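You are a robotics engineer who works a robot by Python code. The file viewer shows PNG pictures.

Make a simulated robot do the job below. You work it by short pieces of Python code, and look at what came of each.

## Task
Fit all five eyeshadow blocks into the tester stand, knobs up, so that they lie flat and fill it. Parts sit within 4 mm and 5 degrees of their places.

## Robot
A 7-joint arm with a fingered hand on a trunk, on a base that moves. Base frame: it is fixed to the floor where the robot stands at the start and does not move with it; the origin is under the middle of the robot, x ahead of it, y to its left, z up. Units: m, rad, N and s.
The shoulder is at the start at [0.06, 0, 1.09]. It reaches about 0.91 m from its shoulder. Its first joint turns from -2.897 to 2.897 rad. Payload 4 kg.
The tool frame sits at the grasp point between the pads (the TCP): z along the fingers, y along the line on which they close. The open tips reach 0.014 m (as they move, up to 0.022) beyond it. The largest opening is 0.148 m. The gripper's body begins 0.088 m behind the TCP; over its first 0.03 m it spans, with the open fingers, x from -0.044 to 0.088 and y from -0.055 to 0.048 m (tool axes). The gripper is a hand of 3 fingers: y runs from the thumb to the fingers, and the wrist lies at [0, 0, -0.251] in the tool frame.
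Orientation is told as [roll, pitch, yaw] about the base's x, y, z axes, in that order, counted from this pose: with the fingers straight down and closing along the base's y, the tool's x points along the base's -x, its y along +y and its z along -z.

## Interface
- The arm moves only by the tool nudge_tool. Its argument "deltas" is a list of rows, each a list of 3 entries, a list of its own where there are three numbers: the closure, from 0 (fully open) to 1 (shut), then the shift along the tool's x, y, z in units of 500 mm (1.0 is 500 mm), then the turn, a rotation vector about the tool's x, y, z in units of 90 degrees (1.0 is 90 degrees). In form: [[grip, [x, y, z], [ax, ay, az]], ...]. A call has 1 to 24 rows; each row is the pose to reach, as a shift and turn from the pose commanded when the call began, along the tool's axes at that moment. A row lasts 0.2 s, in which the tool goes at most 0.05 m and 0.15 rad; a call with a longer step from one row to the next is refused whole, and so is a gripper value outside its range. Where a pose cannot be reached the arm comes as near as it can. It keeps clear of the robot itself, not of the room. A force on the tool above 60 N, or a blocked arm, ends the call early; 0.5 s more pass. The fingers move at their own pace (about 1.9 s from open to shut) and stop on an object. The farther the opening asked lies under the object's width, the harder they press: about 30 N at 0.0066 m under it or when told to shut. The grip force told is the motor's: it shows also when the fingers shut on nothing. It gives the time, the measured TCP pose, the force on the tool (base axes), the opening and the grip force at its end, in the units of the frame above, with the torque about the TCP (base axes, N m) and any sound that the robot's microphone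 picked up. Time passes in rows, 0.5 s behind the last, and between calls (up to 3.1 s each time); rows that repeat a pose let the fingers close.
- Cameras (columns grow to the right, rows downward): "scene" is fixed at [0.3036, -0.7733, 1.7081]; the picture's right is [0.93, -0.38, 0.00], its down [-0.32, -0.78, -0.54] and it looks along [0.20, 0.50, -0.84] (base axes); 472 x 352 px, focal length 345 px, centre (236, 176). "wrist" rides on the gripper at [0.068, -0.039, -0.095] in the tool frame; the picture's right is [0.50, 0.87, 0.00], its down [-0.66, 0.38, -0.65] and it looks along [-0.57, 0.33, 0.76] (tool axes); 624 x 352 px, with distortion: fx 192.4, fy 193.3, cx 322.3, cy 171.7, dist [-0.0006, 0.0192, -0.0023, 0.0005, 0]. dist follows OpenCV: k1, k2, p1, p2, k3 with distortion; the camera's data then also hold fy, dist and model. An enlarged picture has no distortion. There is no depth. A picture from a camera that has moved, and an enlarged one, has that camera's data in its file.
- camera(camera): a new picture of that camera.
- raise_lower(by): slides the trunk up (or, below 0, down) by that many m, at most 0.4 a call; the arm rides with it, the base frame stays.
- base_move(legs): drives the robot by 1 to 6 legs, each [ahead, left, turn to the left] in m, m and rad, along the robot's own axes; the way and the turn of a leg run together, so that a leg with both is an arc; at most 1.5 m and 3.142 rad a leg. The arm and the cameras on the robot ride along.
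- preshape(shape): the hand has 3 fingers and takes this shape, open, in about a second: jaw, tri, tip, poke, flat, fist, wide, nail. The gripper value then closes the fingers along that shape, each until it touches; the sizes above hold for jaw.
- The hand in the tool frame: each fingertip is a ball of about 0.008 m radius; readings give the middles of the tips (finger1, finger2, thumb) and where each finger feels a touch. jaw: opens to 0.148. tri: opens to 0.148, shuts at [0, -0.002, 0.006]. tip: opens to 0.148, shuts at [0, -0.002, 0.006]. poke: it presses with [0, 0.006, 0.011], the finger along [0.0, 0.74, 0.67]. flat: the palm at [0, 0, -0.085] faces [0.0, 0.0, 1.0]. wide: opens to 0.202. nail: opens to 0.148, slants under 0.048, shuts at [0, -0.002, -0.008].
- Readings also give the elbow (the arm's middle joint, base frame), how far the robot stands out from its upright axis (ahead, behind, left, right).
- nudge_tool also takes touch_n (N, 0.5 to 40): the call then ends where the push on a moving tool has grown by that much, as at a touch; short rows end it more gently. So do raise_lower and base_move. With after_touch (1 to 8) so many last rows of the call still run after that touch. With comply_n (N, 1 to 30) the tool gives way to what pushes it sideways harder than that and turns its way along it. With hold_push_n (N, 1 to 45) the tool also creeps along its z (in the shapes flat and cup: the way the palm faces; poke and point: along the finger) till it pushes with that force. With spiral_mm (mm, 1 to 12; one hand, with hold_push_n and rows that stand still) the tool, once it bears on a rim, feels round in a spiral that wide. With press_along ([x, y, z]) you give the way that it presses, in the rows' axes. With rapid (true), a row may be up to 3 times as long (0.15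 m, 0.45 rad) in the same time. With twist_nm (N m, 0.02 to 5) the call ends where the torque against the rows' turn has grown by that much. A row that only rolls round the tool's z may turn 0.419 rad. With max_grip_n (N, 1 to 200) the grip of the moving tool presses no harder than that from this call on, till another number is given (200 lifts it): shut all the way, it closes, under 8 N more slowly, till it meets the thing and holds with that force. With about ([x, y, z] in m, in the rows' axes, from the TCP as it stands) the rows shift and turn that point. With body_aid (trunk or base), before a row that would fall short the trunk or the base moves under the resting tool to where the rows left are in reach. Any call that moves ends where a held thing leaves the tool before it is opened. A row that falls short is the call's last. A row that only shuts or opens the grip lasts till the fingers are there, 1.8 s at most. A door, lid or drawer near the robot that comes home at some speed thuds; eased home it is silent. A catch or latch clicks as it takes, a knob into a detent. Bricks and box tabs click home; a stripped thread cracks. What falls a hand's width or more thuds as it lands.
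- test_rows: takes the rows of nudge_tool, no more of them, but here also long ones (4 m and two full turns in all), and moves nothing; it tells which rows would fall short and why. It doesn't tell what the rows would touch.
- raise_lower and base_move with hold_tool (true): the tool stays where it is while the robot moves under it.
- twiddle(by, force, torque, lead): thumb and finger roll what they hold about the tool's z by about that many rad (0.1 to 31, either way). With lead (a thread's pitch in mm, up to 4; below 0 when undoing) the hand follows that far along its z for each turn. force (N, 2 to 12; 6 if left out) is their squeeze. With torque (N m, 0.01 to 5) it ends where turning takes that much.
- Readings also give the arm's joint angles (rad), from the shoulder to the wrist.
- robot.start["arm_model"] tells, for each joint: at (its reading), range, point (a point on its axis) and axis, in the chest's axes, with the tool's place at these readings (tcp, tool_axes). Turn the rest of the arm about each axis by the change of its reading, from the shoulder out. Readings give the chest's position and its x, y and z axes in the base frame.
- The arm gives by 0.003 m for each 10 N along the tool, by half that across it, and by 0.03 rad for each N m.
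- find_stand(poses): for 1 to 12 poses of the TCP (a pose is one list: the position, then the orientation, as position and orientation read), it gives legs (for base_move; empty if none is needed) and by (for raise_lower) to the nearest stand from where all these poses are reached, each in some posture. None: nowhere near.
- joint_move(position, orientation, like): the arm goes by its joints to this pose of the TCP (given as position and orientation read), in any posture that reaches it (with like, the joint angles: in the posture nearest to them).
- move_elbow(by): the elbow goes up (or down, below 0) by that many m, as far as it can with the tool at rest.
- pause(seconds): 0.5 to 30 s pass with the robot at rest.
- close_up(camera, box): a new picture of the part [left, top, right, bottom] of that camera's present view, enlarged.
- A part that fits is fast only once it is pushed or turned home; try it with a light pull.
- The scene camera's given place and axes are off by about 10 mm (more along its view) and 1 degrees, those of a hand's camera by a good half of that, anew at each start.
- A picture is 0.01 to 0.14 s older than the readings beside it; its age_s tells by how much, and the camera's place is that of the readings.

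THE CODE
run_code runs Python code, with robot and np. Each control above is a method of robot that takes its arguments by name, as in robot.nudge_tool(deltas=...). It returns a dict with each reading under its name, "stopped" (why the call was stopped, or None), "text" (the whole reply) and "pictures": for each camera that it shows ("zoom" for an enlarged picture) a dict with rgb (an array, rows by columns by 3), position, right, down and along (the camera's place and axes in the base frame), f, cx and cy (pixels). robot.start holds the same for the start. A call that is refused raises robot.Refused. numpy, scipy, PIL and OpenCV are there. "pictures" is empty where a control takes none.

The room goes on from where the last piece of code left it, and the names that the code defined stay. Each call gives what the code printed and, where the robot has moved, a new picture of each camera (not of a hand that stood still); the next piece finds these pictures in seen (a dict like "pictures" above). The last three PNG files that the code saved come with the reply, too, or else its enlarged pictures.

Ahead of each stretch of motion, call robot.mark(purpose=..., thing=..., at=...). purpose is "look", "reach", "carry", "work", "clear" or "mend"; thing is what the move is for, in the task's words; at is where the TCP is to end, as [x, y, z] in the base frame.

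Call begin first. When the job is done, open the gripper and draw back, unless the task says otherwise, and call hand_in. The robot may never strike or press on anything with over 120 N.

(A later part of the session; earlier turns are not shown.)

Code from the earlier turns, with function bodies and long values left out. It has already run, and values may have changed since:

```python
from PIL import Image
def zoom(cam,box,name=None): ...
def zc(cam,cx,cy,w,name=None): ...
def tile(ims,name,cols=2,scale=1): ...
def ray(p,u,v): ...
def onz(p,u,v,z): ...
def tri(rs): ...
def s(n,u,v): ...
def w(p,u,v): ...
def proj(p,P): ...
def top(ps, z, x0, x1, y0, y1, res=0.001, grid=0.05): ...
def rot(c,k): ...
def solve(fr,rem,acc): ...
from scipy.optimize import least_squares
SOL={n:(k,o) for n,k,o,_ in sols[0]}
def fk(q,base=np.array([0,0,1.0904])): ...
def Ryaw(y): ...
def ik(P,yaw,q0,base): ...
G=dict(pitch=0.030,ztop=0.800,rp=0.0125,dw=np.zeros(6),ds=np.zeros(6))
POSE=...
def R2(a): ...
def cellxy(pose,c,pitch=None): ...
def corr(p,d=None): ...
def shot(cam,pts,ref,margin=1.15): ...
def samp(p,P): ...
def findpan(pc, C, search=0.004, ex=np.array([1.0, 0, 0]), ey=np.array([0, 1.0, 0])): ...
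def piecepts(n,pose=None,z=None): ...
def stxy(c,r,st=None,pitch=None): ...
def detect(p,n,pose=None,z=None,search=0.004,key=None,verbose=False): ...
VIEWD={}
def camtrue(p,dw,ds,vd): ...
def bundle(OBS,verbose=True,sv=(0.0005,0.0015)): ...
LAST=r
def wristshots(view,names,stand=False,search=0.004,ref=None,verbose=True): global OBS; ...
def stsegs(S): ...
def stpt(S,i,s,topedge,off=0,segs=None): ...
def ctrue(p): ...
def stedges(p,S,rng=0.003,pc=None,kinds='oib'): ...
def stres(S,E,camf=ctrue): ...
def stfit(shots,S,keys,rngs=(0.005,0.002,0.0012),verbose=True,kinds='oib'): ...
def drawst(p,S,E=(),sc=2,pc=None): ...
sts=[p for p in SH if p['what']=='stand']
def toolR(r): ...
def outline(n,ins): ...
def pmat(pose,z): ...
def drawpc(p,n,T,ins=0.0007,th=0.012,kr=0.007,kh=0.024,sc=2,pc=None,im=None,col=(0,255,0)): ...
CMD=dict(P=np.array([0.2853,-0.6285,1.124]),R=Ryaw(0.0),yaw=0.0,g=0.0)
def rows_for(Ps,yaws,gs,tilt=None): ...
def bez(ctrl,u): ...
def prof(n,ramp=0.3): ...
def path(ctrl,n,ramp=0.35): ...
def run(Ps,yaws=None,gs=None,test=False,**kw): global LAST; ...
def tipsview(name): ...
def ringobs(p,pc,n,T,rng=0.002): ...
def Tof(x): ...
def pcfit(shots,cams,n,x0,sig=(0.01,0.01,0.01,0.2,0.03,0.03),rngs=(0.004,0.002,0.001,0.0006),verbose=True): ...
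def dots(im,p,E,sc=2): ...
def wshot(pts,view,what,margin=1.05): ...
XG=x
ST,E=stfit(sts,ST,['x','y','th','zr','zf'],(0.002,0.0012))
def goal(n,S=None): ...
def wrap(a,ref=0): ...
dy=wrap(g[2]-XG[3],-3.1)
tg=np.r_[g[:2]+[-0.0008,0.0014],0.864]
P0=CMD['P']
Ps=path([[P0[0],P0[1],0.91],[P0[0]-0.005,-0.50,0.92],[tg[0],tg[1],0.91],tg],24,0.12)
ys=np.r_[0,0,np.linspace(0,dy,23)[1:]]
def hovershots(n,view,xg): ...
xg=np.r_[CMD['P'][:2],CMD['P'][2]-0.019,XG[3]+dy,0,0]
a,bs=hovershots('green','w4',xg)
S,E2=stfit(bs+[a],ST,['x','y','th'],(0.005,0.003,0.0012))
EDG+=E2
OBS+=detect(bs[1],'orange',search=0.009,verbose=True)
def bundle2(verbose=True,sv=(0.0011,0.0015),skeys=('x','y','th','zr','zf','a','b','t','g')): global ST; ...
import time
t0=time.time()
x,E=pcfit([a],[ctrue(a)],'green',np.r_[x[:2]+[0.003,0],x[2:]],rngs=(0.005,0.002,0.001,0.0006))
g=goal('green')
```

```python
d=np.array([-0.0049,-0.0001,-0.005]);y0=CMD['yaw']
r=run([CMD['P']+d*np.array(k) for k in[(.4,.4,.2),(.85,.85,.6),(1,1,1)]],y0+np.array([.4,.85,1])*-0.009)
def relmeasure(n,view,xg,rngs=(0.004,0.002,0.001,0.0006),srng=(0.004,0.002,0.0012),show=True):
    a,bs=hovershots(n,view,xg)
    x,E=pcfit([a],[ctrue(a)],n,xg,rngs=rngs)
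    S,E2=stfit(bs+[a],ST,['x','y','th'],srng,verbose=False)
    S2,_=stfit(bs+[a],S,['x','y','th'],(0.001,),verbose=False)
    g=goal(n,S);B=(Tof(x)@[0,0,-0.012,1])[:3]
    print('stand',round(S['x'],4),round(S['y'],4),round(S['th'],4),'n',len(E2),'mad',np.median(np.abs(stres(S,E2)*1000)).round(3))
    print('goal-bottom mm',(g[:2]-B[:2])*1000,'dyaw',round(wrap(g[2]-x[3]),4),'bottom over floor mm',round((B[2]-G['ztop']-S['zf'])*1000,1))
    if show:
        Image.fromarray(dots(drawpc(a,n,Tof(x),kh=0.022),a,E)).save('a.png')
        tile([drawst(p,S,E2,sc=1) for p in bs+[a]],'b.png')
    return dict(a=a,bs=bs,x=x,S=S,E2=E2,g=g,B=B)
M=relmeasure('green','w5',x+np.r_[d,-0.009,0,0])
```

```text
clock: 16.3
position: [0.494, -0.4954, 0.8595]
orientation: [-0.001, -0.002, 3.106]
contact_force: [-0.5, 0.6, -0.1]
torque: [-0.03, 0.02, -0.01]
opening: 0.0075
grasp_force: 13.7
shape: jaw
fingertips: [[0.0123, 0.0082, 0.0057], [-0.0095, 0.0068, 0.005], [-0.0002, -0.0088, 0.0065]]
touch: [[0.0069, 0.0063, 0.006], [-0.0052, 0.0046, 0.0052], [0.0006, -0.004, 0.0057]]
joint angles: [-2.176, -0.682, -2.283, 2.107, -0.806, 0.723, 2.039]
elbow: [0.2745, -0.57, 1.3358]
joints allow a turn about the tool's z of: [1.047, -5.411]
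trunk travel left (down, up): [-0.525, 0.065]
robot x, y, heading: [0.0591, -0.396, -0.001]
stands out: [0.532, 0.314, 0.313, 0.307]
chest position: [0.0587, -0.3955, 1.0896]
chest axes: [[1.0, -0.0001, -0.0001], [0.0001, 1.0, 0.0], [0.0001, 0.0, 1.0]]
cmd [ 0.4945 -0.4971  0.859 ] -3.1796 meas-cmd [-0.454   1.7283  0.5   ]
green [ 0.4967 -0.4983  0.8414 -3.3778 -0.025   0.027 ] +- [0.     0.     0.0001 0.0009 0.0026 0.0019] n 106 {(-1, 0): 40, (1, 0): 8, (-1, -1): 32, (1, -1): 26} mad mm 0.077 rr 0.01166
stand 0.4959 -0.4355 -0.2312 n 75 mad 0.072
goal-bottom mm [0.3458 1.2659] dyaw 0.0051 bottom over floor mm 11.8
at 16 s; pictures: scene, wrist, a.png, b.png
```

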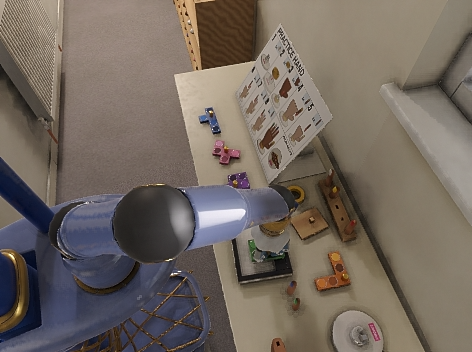

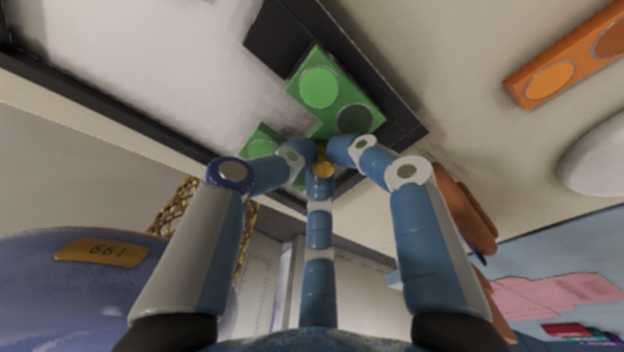

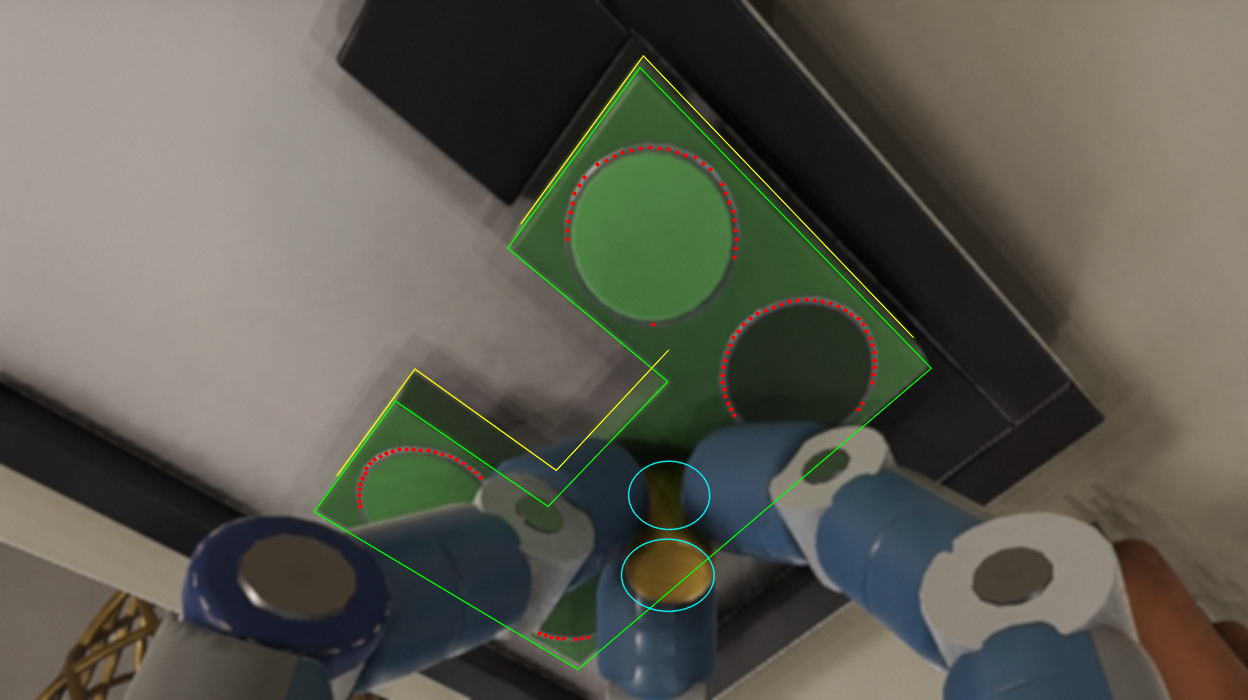

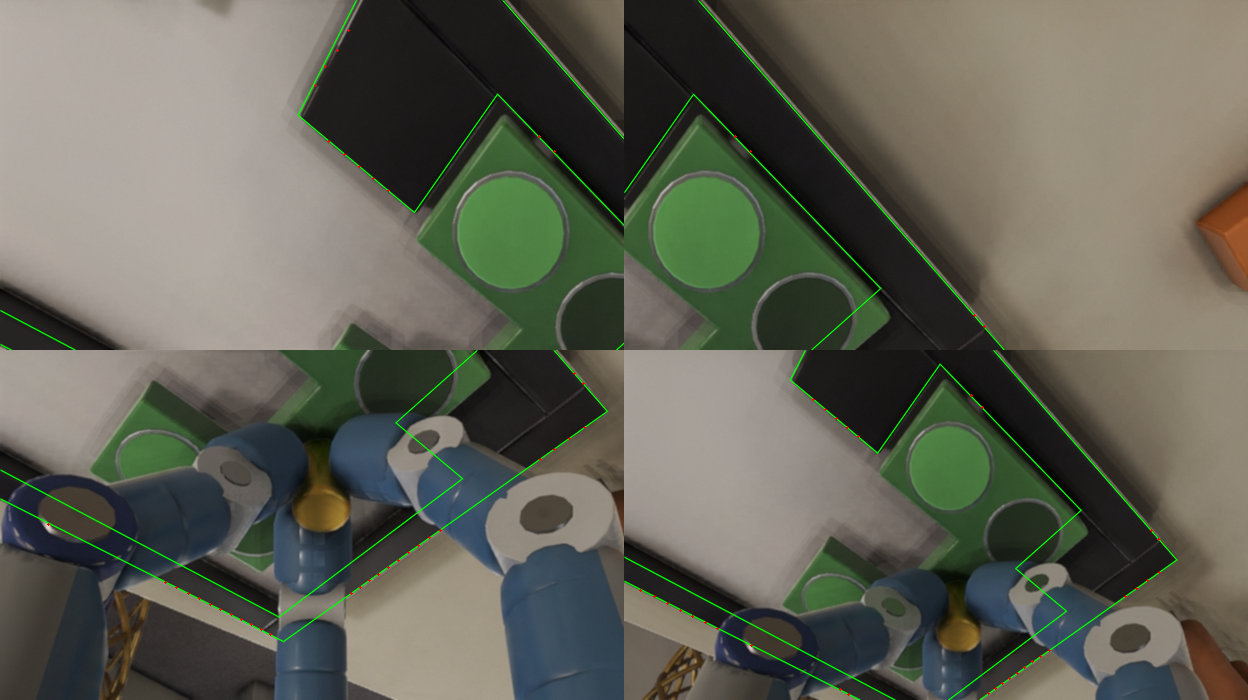

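```python
PLACED={}
def viewfit(shots,view,rngs=(0.004,0.002,0.0012),sv=(0.002,0.002),verbose=True,useplaced=True):
    v=VIEWD.get(view,np.zeros(6)).copy()
    for rng in rngs:
        VIEWD[view]=v
        E=sum([stedges(p,ST,rng) for p in shots],[]);A=[]
        if useplaced:
            for n,xp in PLACED.items():
                T=Tof(xp)
                for p in shots:
                    e=ringobs(p,ctrue(p),n,T,min(rng,0.002))
                    if len(e)>8: A.append((p,np.array([o['X'] for o in e])@T[:3,:3].T+T[:3,3],np.array([o['uv'] for o in e]),np.array([o['nr'] for o in e])))
        def f(v):
            cf=lambda p:camtrue(p,G['dw'],G['ds'],v);r=[stres(ST,E,cf)/0.00015]
            for p,X,U,N in A:
                uv,d=proj(cf(p),X);r.append(((uv-U)*N).sum(1)*d/p['f']/0.0004)
            return np.concatenate(r+[v[:3]/sv[0],v[3:]/sv[1]])
        r=least_squares(f,v,x_scale=0.001,loss='soft_l1' if rng>0.0015 else 'cauchy',f_scale=1.5);v=r.x
    VIEWD[view]=v
    if verbose: print(view,v,'+-',np.sqrt(np.diag(np.linalg.inv(r.jac.T@r.jac))),'edges',len(E),'rings',sum(len(a[1]) for a in A),'mad',np.median(np.abs(r.fun[:len(E)])*0.15).round(3))
    return E
def report(n,x):
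    g=goal(n);B=(Tof(x)@[0,0,-0.012,1])[:3]
    low=min((Tof(x)@np.r_[A,-0.012,1])[2] for A,_,_ in outline(n,0.0007))
    print('goal-bottom mm',(g[:2]-B[:2])*1000,'dyaw',round(wrap(g[2]-x[3]),4),'bottom over floor mm',round((B[2]-G['ztop']-ST['zf'])*1000,1),'lowest',round((low-G['ztop']-ST['zf'])*1000,1))
    return np.r_[g[:2]-B[:2],G['ztop']+ST['zf']-B[2],wrap(g[2]-x[3])]
viewfit(M['bs']+[M['a']],'w5');x,E=pcfit([M['a']],[ctrue(M['a'])],'green',M['x'],rngs=(0.002,0.001,0.0006));D=report('green',x)
```

```text
w5 [ 0.0001 -0.0025  0.0007  0.0268  0.0012 -0.0038] +- [0.0001 0.0002 0.0001 0.0015 0.0011 0.0008] edges 81 rings 0 mad 0.112
green [ 0.4968 -0.5003  0.842  -3.3811  0.0018  0.0281] +- [0.     0.     0.0001 0.0009 0.0026 0.0019] n 108 {(-1, 0): 40, (1, 0): 8, (-1, -1): 34, (1, -1): 26} mad mm 0.079 rr 0.01166
goal-bottom mm [0.1334 2.1688] dyaw 0.0098 bottom over floor mm 12.4 lowest 10.9
at 16 s; pictures: none, as the robot has not moved
```

```python
def rob(r,c=1.5,kind='cauchy'):
    z=(r/c)**2
    return np.sign(r)*c*np.sqrt(np.log1p(z) if kind=='cauchy' else 2*(np.sqrt(1+z)-1))
def viewfit(shots,view,rngs=(0.004,0.002,0.0012),sv=(0.002,0.001),verbose=True,useplaced=True,reset=True):
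    v=np.zeros(6) if reset else VIEWD.get(view,np.zeros(6)).copy()
    for rng in rngs:
        VIEWD[view]=v
        E=sum([stedges(p,ST,rng) for p in shots],[]);A=[]
        if useplaced:
            for n,xp in PLACED.items():
                T=Tof(xp)
                for p in shots:
                    e=ringobs(p,ctrue(p),n,T,min(rng,0.002))
                    if len(e)>8: A.append((p,np.array([o['X'] for o in e])@T[:3,:3].T+T[:3,3],np.array([o['uv'] for o in e]),np.array([o['nr'] for o in e])))
        def f(v):
            cf=lambda p:camtrue(p,G['dw'],G['ds'],v);r=[stres(ST,E,cf)/0.0002]
            for p,X,U,N in A:
                uv,d=proj(cf(p),X);r.append(((uv-U)*N).sum(1)*d/p['f']/0.0005)
            return np.concatenate([rob(np.concatenate(r),1.5,'soft' if rng>0.0015 else 'cauchy'),v[:3]/sv[0],v[3:]/sv[1]])
        r=least_squares(f,v,x_scale=0.001);v=r.x
    VIEWD[view]=v
    if verbose: print(view,v,'+-',np.sqrt(np.diag(np.linalg.inv(r.jac.T@r.jac))),'edges',len(E),'rings',sum(len(a[1]) for a in A),'mad',np.median(np.abs(r.fun[:len(E)])*0.2).round(3))
    return E
E2=viewfit(M['bs']+[M['a']],'w5');x,E=pcfit([M['a']],[ctrue(M['a'])],'green',M['x'],rngs=(0.002,0.001,0.0006));D=report('green',x)
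for i in sorted({e['i'] for e in E2}): print(i,sum(e['i']==i for e in E2),np.round(np.median([e['off'] for e in E2 if e['i']==i])*1000,2))
Image.fromarray(np.vstack([drawst(p,ST,E2) for p in (M['a'],M['bs'][2])])).save('a.png')
```

```text
w5 [-0.0001 -0.0006  0.0002 -0.0005 -0.0003  0.0014] +- [0.0001 0.0001 0.0001 0.001  0.0008 0.0006] edges 66 rings 0 mad 0.051
green [ 0.4967 -0.4989  0.8416 -3.3764 -0.0258  0.0265] +- [0.     0.     0.0001 0.0009 0.0027 0.0019] n 106 {(-1, 0): 40, (1, 0): 7, (-1, -1): 33, (1, -1): 26} mad mm 0.079 rr 0.01166
goal-bottom mm [0.2726 1.1137] dyaw 0.0051 bottom over floor mm 12.0 lowest 9.7
0 13 0.5
1 6 0.05
2 27 0.0
7 6 -0.1
12 10 0.3
13 4 -0.15
at 16 s; pictures: a.png
```

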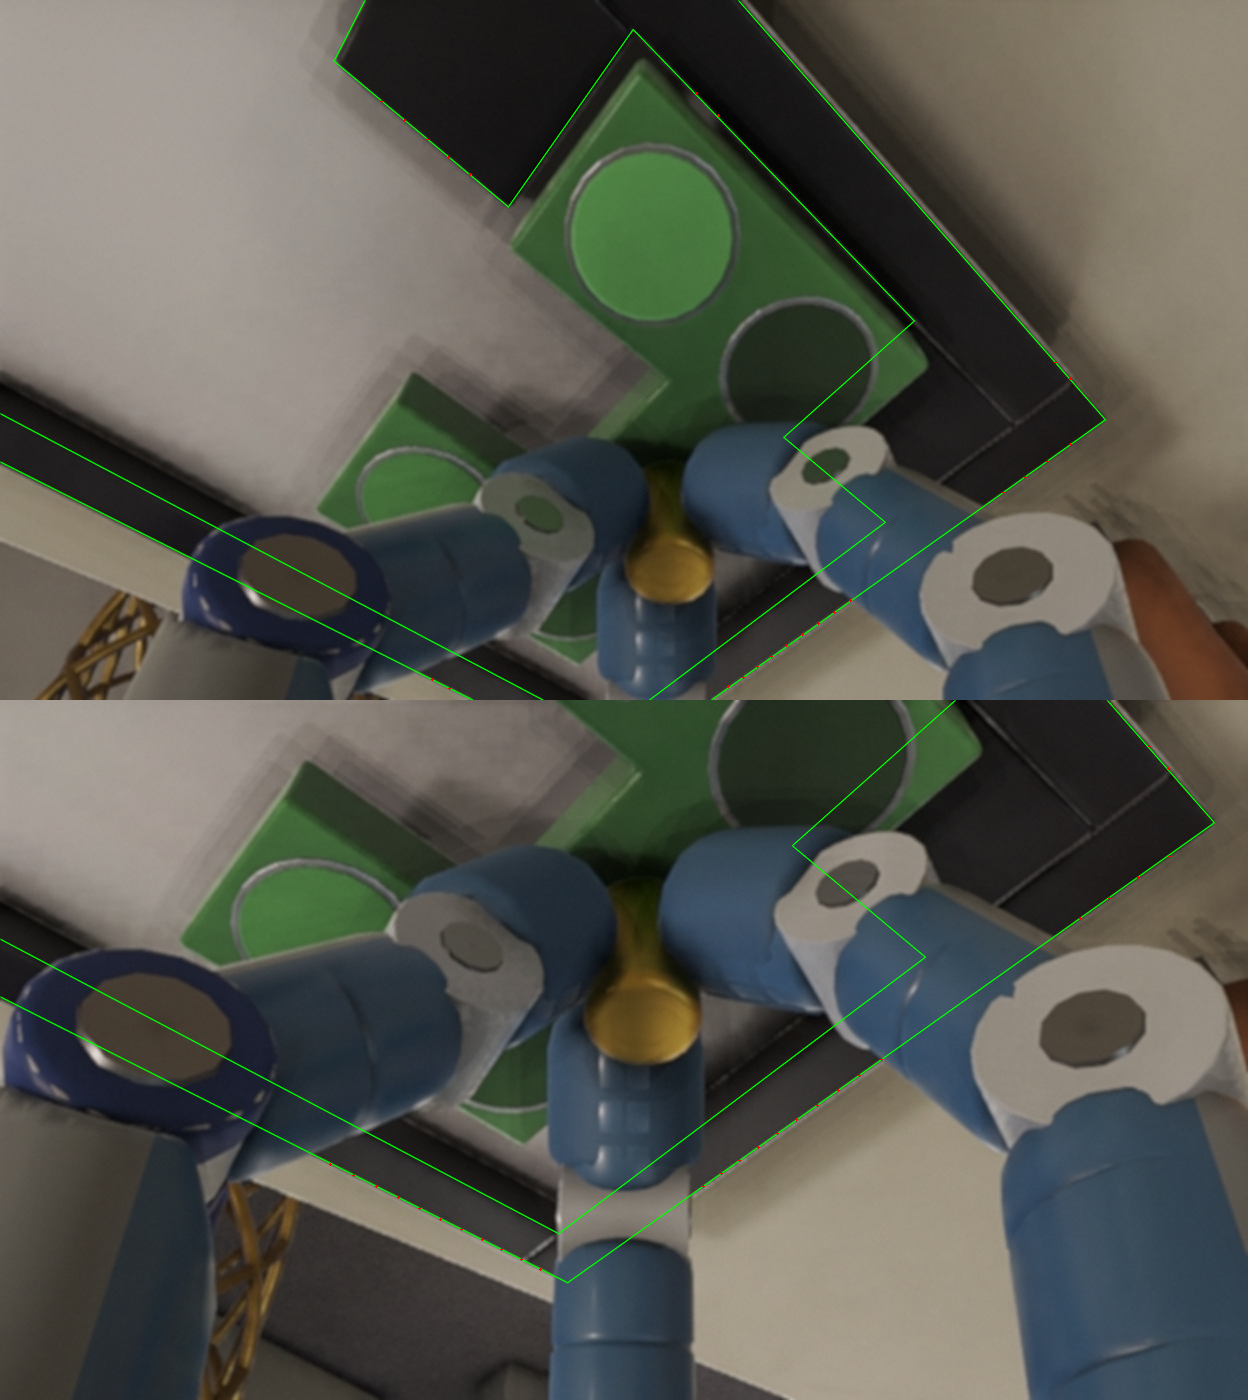

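```python
def lower(D,extra=0.0015,n=6,touch=4):
    P0=CMD['P'].copy();y0=CMD['yaw'];zs=np.linspace(0,D[2]-extra,n+1)[1:];zs[0]*=0.5
    k=np.minimum(1,np.array([0.8]+[1]*(n-1)))
    r=run([P0+[D[0]*a,D[1]*a,z] for a,z in zip(k,zs)],y0+k*D[3],touch_n=touch)
    if r['stopped']: CMD.update(yaw=y0+D[3],R=Ryaw(y0+D[3]),P=np.r_[P0[:2]+D[:2],r['position'][2]])
    return r
def check(n,view,xg,rngs=(0.004,0.002,0.001,0.0006),srng=(0.004,0.002,0.0012),sig=(0.01,0.01,0.01,0.2,0.03,0.03)):
    a,bs=hovershots(n,view,xg)
    E2=viewfit(bs+[a],view,srng)
    x,E=pcfit([a],[ctrue(a)],n,xg,rngs=rngs,sig=sig);D=report(n,x)
    Image.fromarray(dots(drawpc(a,n,Tof(x),kh=0.022,im=drawst(a,ST,E2),col=(255,0,255)),a,E)).save('a.png')
    tile([drawst(p,ST,E2,sc=1) for p in bs+[a]],'b.png')
    return x,D,dict(a=a,bs=bs,E2=E2,E=E)
r=lower(np.array([0.0001,0.0009,-0.012,0.004]))
x,D,M=check('green','w6',np.r_[goal('green')[:2],G['ztop']+ST['zf']+0.012,x[3],0,0])
```

```text
clock: 18.3
position: [0.4947, -0.4942, 0.8477]
orientation: [-0.001, 0.0, 3.106]
contact_force: [0.1, 0.7, 1.7]
torque: [-0.03, -0.02, -0.02]
opening: 0.0078
grasp_force: 17.3
shape: jaw
fingertips: [[0.0123, 0.0082, 0.0057], [-0.0095, 0.0068, 0.005], [0.0005, -0.0091, 0.0045]]
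touch: [[0.0069, 0.0061, 0.0063], [-0.0055, 0.0047, 0.005], [-0.0002, -0.0036, 0.0049]]
joint angles: [-2.164, -0.73, -2.264, 2.114, -0.885, 0.724, 2.103]
elbow: [0.2811, -0.5793, 1.3252]
joints allow a turn about the tool's z of: [1.047, -5.411]
trunk travel left (down, up): [-0.525, 0.065]
robot x, y, heading: [0.0591, -0.396, -0.001]
stands out: [0.531, 0.314, 0.313, 0.307]
chest position: [0.0587, -0.3955, 1.0894]
chest axes: [[1.0, -0.0001, 0.0], [0.0001, 1.0, 0.0], [0.0, 0.0, 1.0]]
stopped in row 6: the force on the tool changed by as much as was asked; the commanded pose now lies on the row's line, as far along as the tool got
cmd [ 0.4947 -0.4942  0.8477] -3.1796 meas-cmd [0. 0. 0.]
w6 [-0.0015 -0.0004  0.0003 -0.0007  0.0002  0.0007] +- [0.0001 0.0001 0.0001 0.0008 0.0008 0.0006] edges 66 rings 0 mad 0.056
green [ 0.496  -0.4972  0.8298 -3.3771 -0.0114 -0.0033] +- [0.     0.     0.0001 0.0009 0.0021 0.0017] n 119 {(-1, 0): 43, (1, 0): 10, (-1, -1): 38, (1, -1): 28} mad mm 0.074 rr 0.01166
goal-bottom mm [ 0.566  -0.7556] dyaw 0.0058 bottom over floor mm 0.2 lowest -0.5
at 18 s; pictures: scene, wrist, a.png, b.png
```

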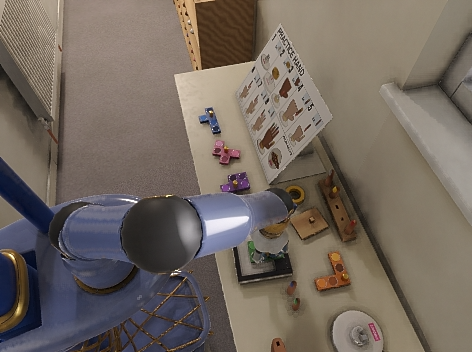

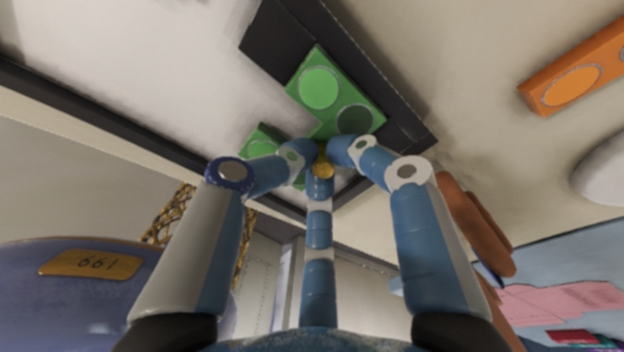

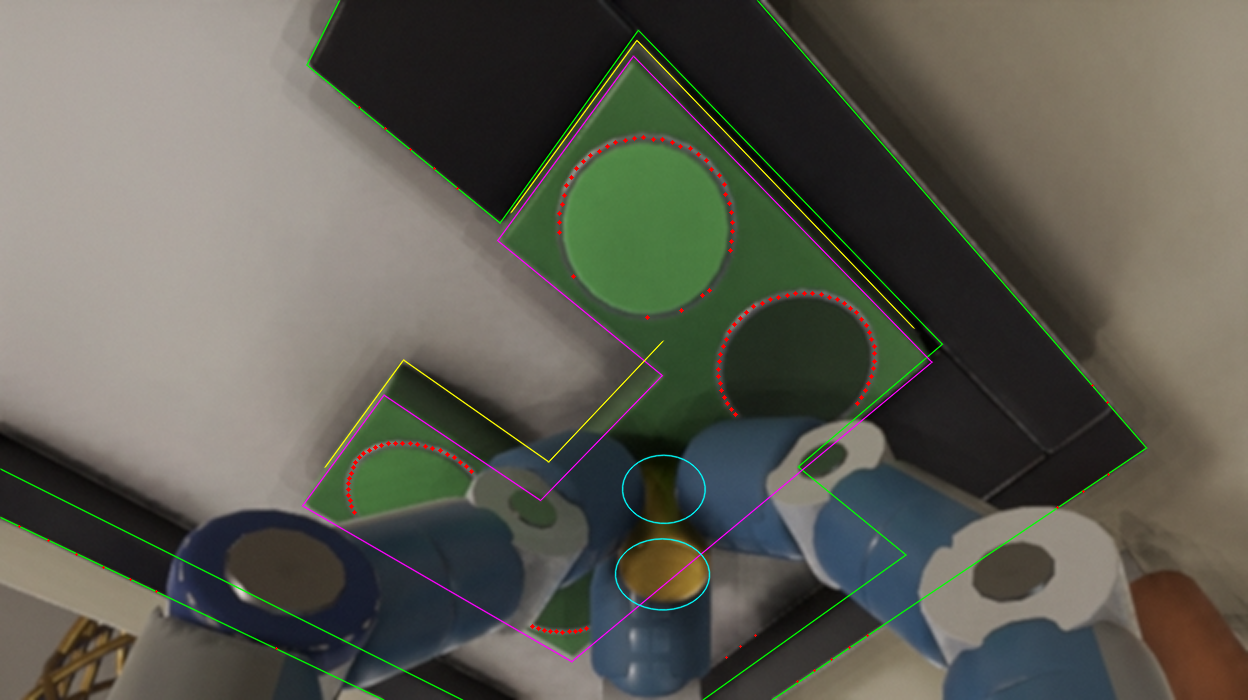

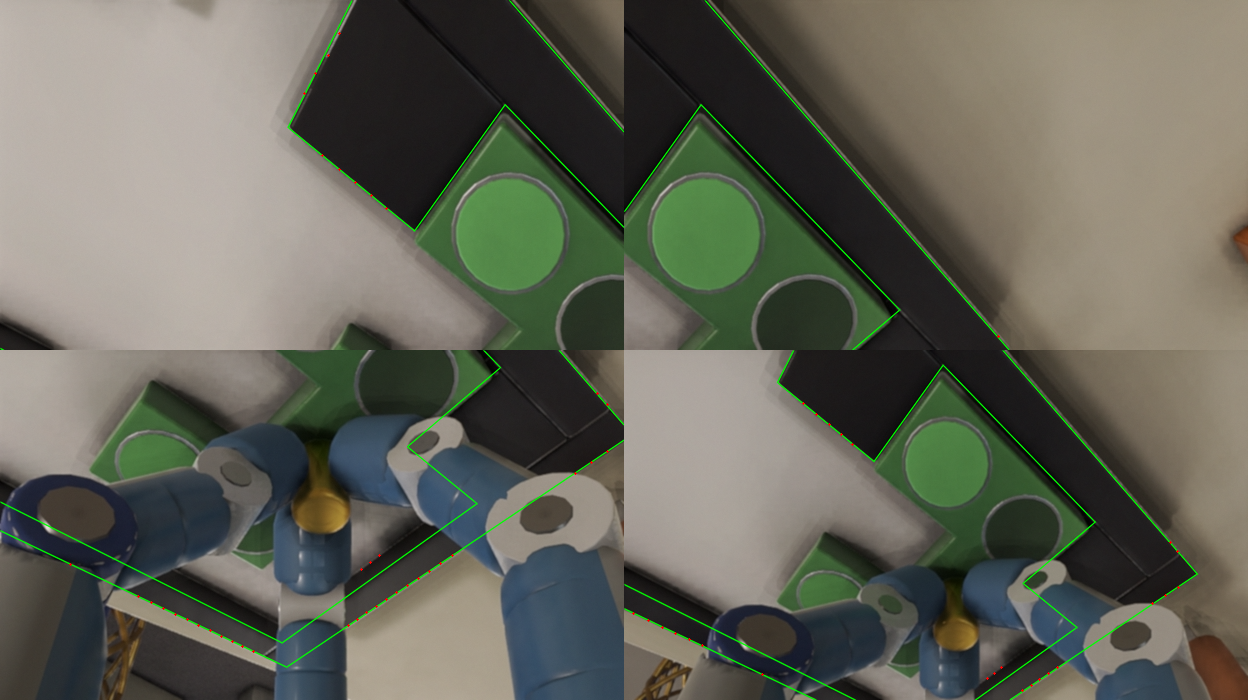

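```python
GO=0.76
def release(n,h=0.04,dxy=(0,0)):
    P0=CMD['P'].copy();end=P0+[dxy[0],dxy[1],h]
    robot.mark(purpose="clear",thing=n+" eyeshadow block",at=[float(v) for v in end])
    Ps=np.vstack([P0,path([P0+[0,0,h*0.8],end],4,0.4)])
    return run(Ps,gs=GO)
r=release('green')
xg=np.r_[x[:4],0,0]
xp,D,M=check('green','w7',xg,sig=(0.01,0.01,0.01,0.2,0.03,0.03))
```

```text
clock: 20.8
position: [0.4962, -0.4952, 0.8877]
orientation: [-0.001, 0.0, 3.106]
contact_force: [0.0, -0.3, 0.5]
torque: [0.01, -0.01, -0.01]
opening: 0.0347
grasp_force: 0.1
shape: jaw
fingertips: [[0.022, 0.0126, 0.0071], [-0.0222, 0.012, 0.005], [0.0009, -0.0261, 0.0057]]
joint angles: [-2.084, -0.658, -2.157, 2.096, -0.78, 0.81, 2.019]
elbow: [0.2529, -0.5744, 1.3441]
joints allow a turn about the tool's z of: [1.222, -5.411]
trunk travel left (down, up): [-0.525, 0.065]
robot x, y, heading: [0.0591, -0.396, -0.001]
stands out: [0.532, 0.314, 0.313, 0.307]
chest position: [0.0587, -0.3955, 1.0894]
chest axes: [[1.0, -0.0001, -0.0001], [0.0001, 1.0, 0.0], [0.0001, 0.0, 1.0]]
cmd [ 0.4946 -0.4962  0.8877] -3.1756 meas-cmd [1.646  1.0283 0.    ]
w7 [-0.0003 -0.0001  0.0014 -0.0009  0.001  -0.0004] +- [0.0001 0.0001 0.0001 0.0007 0.0008 0.0006] edges 86 rings 0 mad 0.052
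green [ 0.4961 -0.4972  0.8302 -3.3752 -0.0185 -0.0055] +- [0.     0.     0.0001 0.0007 0.0026 0.002 ] n 163 {(-1, 0): 55, (1, 0): 42, (-1, -1): 36, (1, -1): 30} mad mm 0.076 rr 0.01166
goal-bottom mm [ 0.4748 -0.7198] dyaw 0.004 bottom over floor mm 0.5 lowest -0.6
at 21 s; pictures: scene, wrist, a.png, b.png
```

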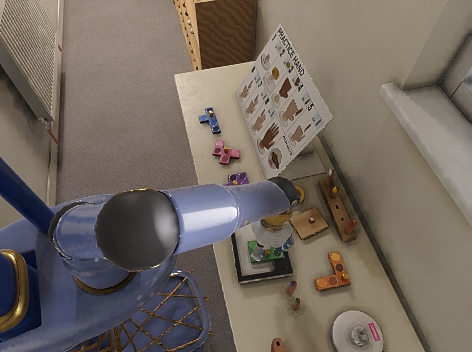

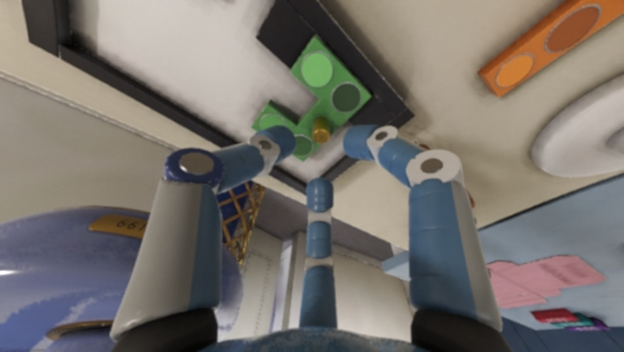

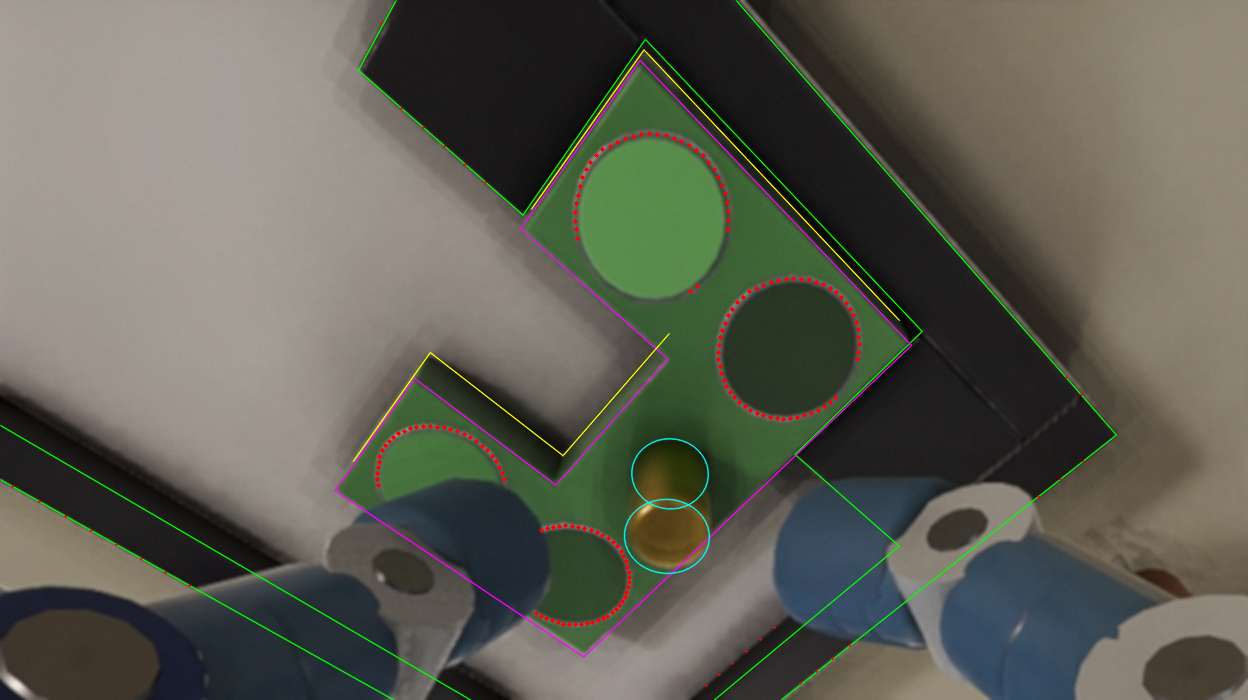

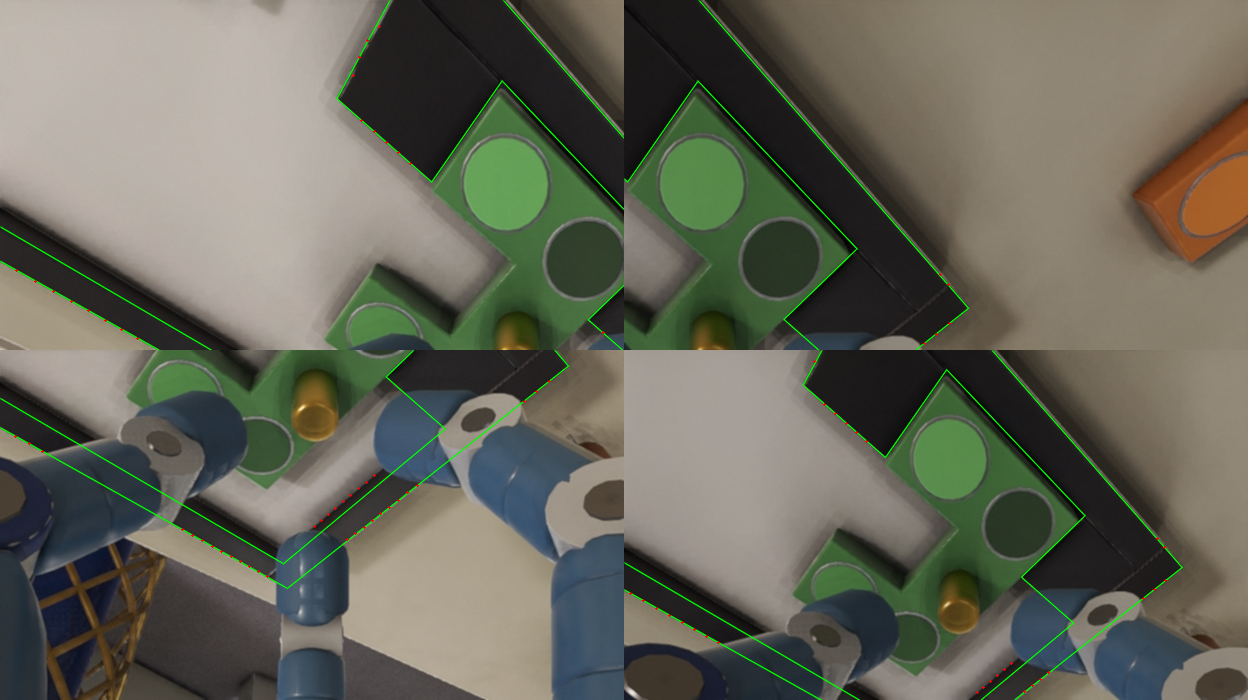

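```python
PLACED['green']=np.r_[xp[:2],G['ztop']+ST['zf']+0.012,xp[3],0,0]
def inhand(n,view):
    xg=np.r_[POSE[n][:2],G['ztop'],POSE[n][2],0,0]
    p=wshot(piecepts(n),view,n)
    x,E=pcfit([p],[corr(p)],n,xg,rngs=(0.005,0.003,0.002,0.001,0.0006),sig=(0.01,0.01,0.003,0.2,0.01,0.01))
    Image.fromarray(dots(drawpc(p,n,Tof(x),kh=0.022,pc=corr(p)),p,E)).save('a.png')
    print('moved by',(x[:2]-xg[:2])*1000,'turned',x[3]-xg[3],'block-cmd',(x[:3]-CMD['P'])*1000)
    return x
tg=np.r_[np.array(POSE['purple'][:2])-[0.0012,-0.001],0.8305];P0=CMD['P']
Ps=path([[P0[0],P0[1]+0.06,0.915],[tg[0],tg[1]-0.03,0.92],[tg[0],tg[1],0.915],[tg[0],tg[1],0.89],tg],13,0.4)
print(Ps)
robot.mark(purpose="reach",thing="purple eyeshadow block",at=[float(v) for v in tg])
r=run(Ps)
xx=inhand('purple','w8')
```

```text
[[ 0.4946 -0.4928  0.8892]
 [ 0.4947 -0.4823  0.893 ]
 [ 0.495  -0.4644  0.898 ]
 [ 0.4957 -0.4388  0.9032]
 [ 0.4967 -0.4056  0.908 ]
 [ 0.498  -0.367   0.9112]
 [ 0.4993 -0.3283  0.9117]
 [ 0.5006 -0.2899  0.9069]
 [ 0.5014 -0.2626  0.889 ]
 [ 0.5015 -0.2559  0.864 ]
 [ 0.5016 -0.2552  0.8454]
 [ 0.5016 -0.2552  0.8342]
 [ 0.5016 -0.2552  0.8305]]
clock: 23.7
position: [0.5001, -0.2554, 0.8294]
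orientation: [-0.001, -0.002, 3.106]
contact_force: [-0.1, -0.4, 0.2]
torque: [-0.03, 0.0, -0.03]
opening: 0.0347
grasp_force: 0.0
shape: jaw
fingertips: [[0.022, 0.0126, 0.0071], [-0.0222, 0.012, 0.005], [0.0009, -0.0261, 0.0057]]
joint angles: [-2.74, -0.878, -2.183, 2.039, -1.037, 0.82, 2.801]
elbow: [0.3817, -0.4716, 1.2871]
joints allow a turn about the tool's z of: [0.349, -5.934]
trunk travel left (down, up): [-0.525, 0.065]
robot x, y, heading: [0.0591, -0.396, -0.001]
stands out: [0.538, 0.314, 0.313, 0.307]
chest position: [0.0579, -0.3952, 1.0883]
chest axes: [[1.0, -0.0001, -0.0001], [0.0001, 1.0, 0.0], [0.0001, 0.0, 1.0]]
cmd [ 0.5016 -0.2552  0.8305] -3.1756 meas-cmd [-1.4568 -0.2141 -1.1   ]
purple [ 0.5028 -0.2557  0.8106 -0.1488  0.0003 -0.0135] +- [0.0001 0.     0.0001 0.001  0.0045 0.0031] n 148 {(-1, 0): 25, (1, 0): 36, (0, 1): 40, (1, 1): 47} mad mm 0.129 rr 0.01172
moved by [0.0868 0.4992] turned 0.0018329912766970602 block-cmd [  1.2868  -0.5008 -19.9142]
at 24 s; pictures: scene, wrist, a.png
```

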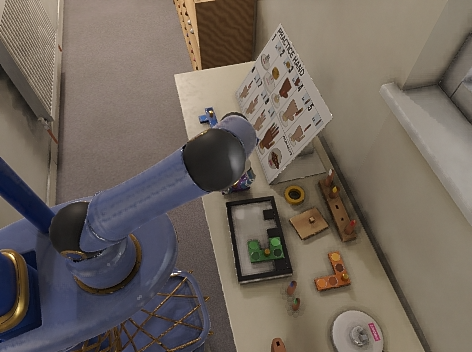

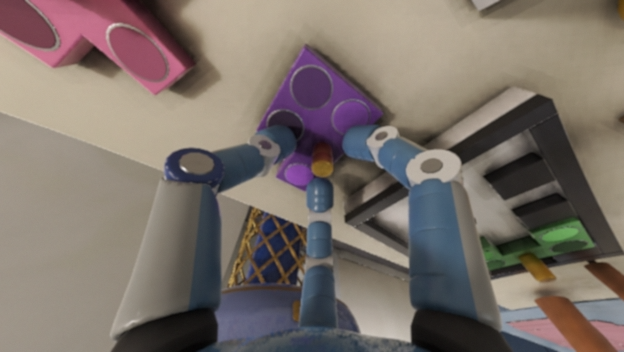

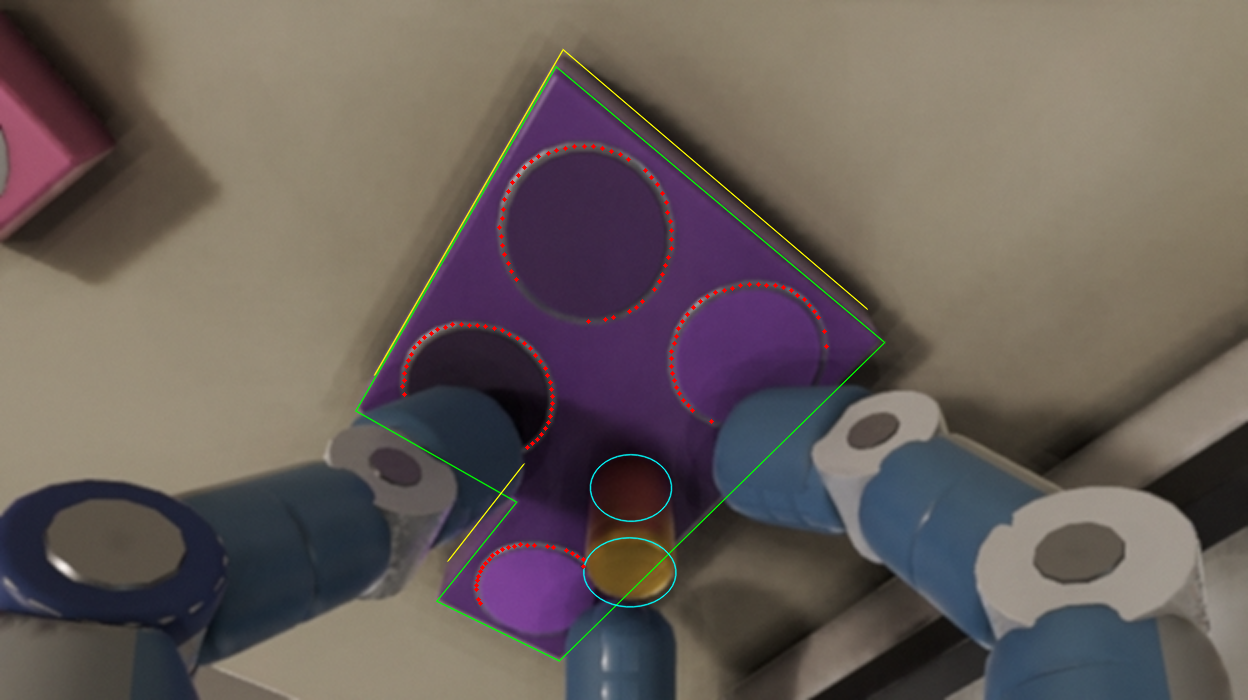

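```python
r=run([CMD['P']],gs=1.0,max_grip_n=20)
XP=inhand('purple','w9')
g=goal('purple');dy=wrap(g[2]-XP[3],3.1);print(g,dy)
# at hand yaw 0 the gripped knob lay at cmd + (-0.001,+0.002)
tg=np.r_[g[:2]-[-0.0008,0.002],0.862];P0=CMD['P']
Ps=path([[P0[0],P0[1],0.90],[P0[0],P0[1],0.90],[tg[0],tg[1],0.905],tg],24,0.1)
ys=CMD['yaw']+np.r_[0,0,np.linspace(0,dy,23)[1:]]
print(np.c_[Ps,ys]);run(Ps,ys,test=True)
```

```text
clock: 25.5
position: [0.5001, -0.2553, 0.8291]
orientation: [-0.001, -0.002, 3.106]
contact_force: [-0.8, -0.3, -0.2]
mean force: [0.03, 0.02, 0.19]
torque: [-0.04, 0.02, -0.01]
opening: 0.0101
grasp_force: 19.9
shape: jaw
fingertips: [[0.0099, 0.0066, 0.0062], [-0.0112, 0.0059, 0.0058], [-0.0001, -0.011, 0.0051]]
touch: [[0.0057, 0.0037, 0.0049], [-0.0076, 0.0036, 0.0052], [0.0008, -0.0057, 0.0048]]
joint angles: [-2.74, -0.878, -2.183, 2.04, -1.037, 0.819, 2.801]
elbow: [0.3817, -0.4716, 1.2871]
joints allow a turn about the tool's z of: [0.349, -5.934]
trunk travel left (down, up): [-0.525, 0.065]
robot x, y, heading: [0.0591, -0.396, -0.001]
stands out: [0.538, 0.314, 0.313, 0.307]
chest position: [0.0578, -0.3952, 1.0883]
chest axes: [[1.0, -0.0001, -0.0001], [0.0001, 1.0, -0.0001], [0.0001, 0.0001, 1.0]]
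cmd [ 0.5016 -0.2552  0.8305] -3.1756 meas-cmd [-1.4568 -0.1141 -1.4   ]
purple [ 0.5009 -0.2547  0.8113 -0.1986  0.0136  0.0116] +- [0.0001 0.0001 0.0002 0.0016 0.0058 0.007 ] n 120 {(-1, 0): 0, (1, 0): 38, (0, 1): 38, (1, 1): 44} mad mm 0.119 rr 0.01170
moved by [-1.8668  1.4587] turned -0.04790736353509223 block-cmd [ -0.6668   0.4587 -19.2248]
[ 0.5308 -0.3521  2.9119] 3.110536879561354
[[ 0.5016 -0.2552  0.8321 -3.1756]
 [ 0.5016 -0.2552  0.8369 -3.1756]
 [ 0.5016 -0.2553  0.8447 -3.0342]
 [ 0.5016 -0.2555  0.8524 -2.8928]
 [ 0.5018 -0.256   0.8601 -2.7514]
 [ 0.5021 -0.257   0.8678 -2.6101]
 [ 0.5027 -0.259   0.8752 -2.4687]
 [ 0.5038 -0.2624  0.882  -2.3273]
 [ 0.5053 -0.2676  0.8875 -2.1859]
 [ 0.5073 -0.274   0.8913 -2.0445]
 [ 0.5094 -0.2811  0.8936 -1.9031]
 [ 0.5116 -0.2884  0.8948 -1.7617]
 [ 0.5139 -0.2958  0.8952 -1.6203]
 [ 0.5161 -0.3031  0.895  -1.479 ]
 [ 0.5183 -0.3105  0.8941 -1.3376]
 [ 0.5205 -0.3178  0.8928 -1.1962]
 [ 0.5227 -0.3249  0.8909 -1.0548]
 [ 0.5248 -0.3319  0.8884 -0.9134]
 [ 0.5269 -0.3386  0.8851 -0.772 ]
 [ 0.5287 -0.3447  0.8808 -0.6306]
 [ 0.5303 -0.3499  0.8752 -0.4892]
 [ 0.5313 -0.3532  0.8684 -0.3478]
 [ 0.5315 -0.354   0.8636 -0.2065]
 [ 0.5316 -0.3541  0.862  -0.0651]]
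every row is in reach
fingertips at the last pose, as now bent (base frame): [[0.522, -0.346, 0.856], [0.543, -0.348, 0.857], [0.531, -0.364, 0.857]]
at 26 s; pictures: scene, wrist, a.png
```

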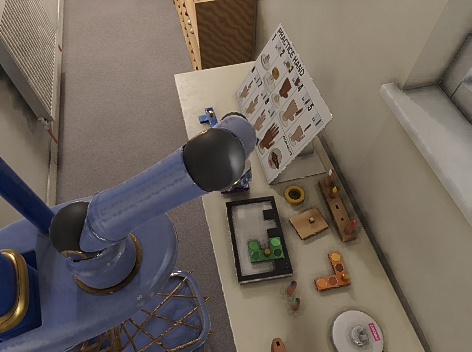

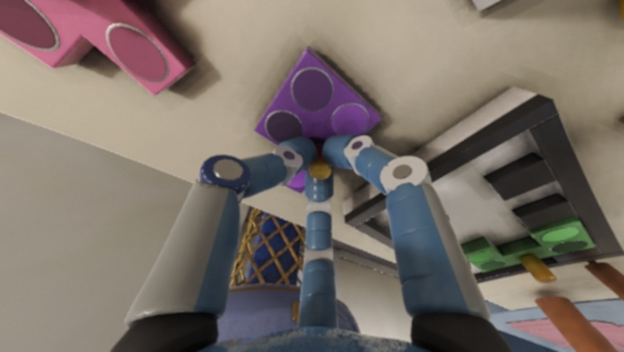

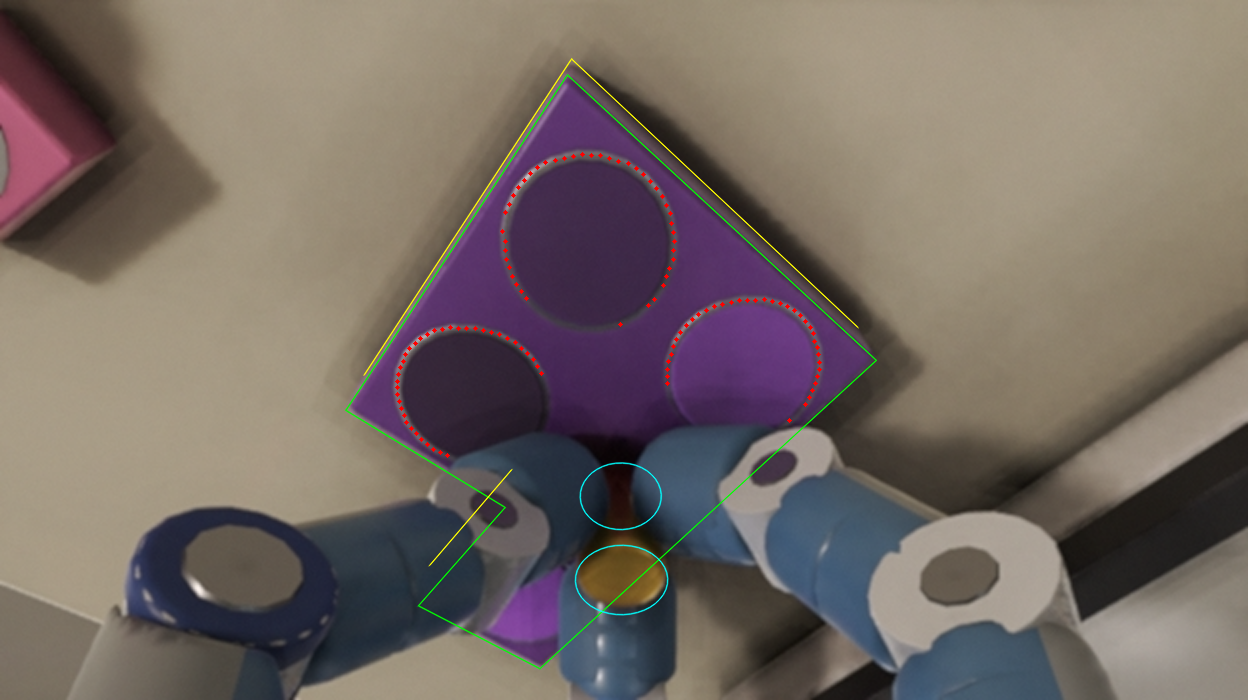

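```python
tg=np.r_[g[:2]-[0,0.0005],0.862]
Ps=path([[P0[0],P0[1],0.90],[P0[0],P0[1],0.90],[tg[0],tg[1],0.905],tg],24,0.1)
robot.mark(purpose="carry",thing="purple eyeshadow block",at=[float(tg[0]),float(tg[1]),0.848])
r=run(Ps,ys)
x,D,M=check('purple','w10',np.r_[g[:2],0.843,g[2],0,0],rngs=(0.005,0.003,0.002,0.001,0.0006))
```

```text
clock: 30.8
position: [0.5296, -0.3523, 0.8613]
orientation: [-0.002, -0.004, -0.067]
contact_force: [-1.2, 0.0, -0.3]
torque: [0.01, 0.01, 0.0]
opening: 0.0102
grasp_force: 20.0
shape: jaw
fingertips: [[0.0113, 0.0058, 0.0045], [-0.0105, 0.0071, 0.0056], [-0.0007, -0.0097, 0.005]]
touch: [[0.0045, 0.0035, 0.0046], [-0.0067, 0.0039, 0.0048], [-0.0004, -0.0057, 0.0058]]
joint angles: [-2.295, -1.187, -1.77, 2.016, -1.297, 1.239, -0.417]
elbow: [0.3533, -0.609, 1.2098]
joints allow a turn about the tool's z of: [3.84, -2.618]
trunk travel left (down, up): [-0.525, 0.065]
robot x, y, heading: [0.0591, -0.396, -0.001]
stands out: [0.527, 0.314, 0.313, 0.307]
chest position: [0.0577, -0.3952, 1.0881]
chest axes: [[1.0, -0.0001, 0.0], [0.0001, 1.0, -0.0001], [0.0, 0.0001, 1.0]]
cmd [ 0.5308 -0.3526  0.862 ] -0.0651 meas-cmd [-1.1537  0.2632 -0.7   ]
w10 [-0.0011 -0.0003  0.0001  0.0002  0.0005  0.0007] +- [0.0001 0.0001 0.0001 0.0009 0.0009 0.0006] edges 69 rings 25 mad 0.052
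purple [ 0.5322 -0.3508  0.8442  2.9008 -0.0131 -0.0112] +- [0.     0.     0.0001 0.0012 0.0033 0.003 ] n 148 {(-1, 0): 1, (1, 0): 46, (0, 1): 47, (1, 1): 54} mad mm 0.048 rr 0.01166
goal-bottom mm [-1.5494 -1.0963] dyaw 0.0112 bottom over floor mm 14.6 lowest 13.9
at 31 s; pictures: scene, wrist, a.png, b.png
```

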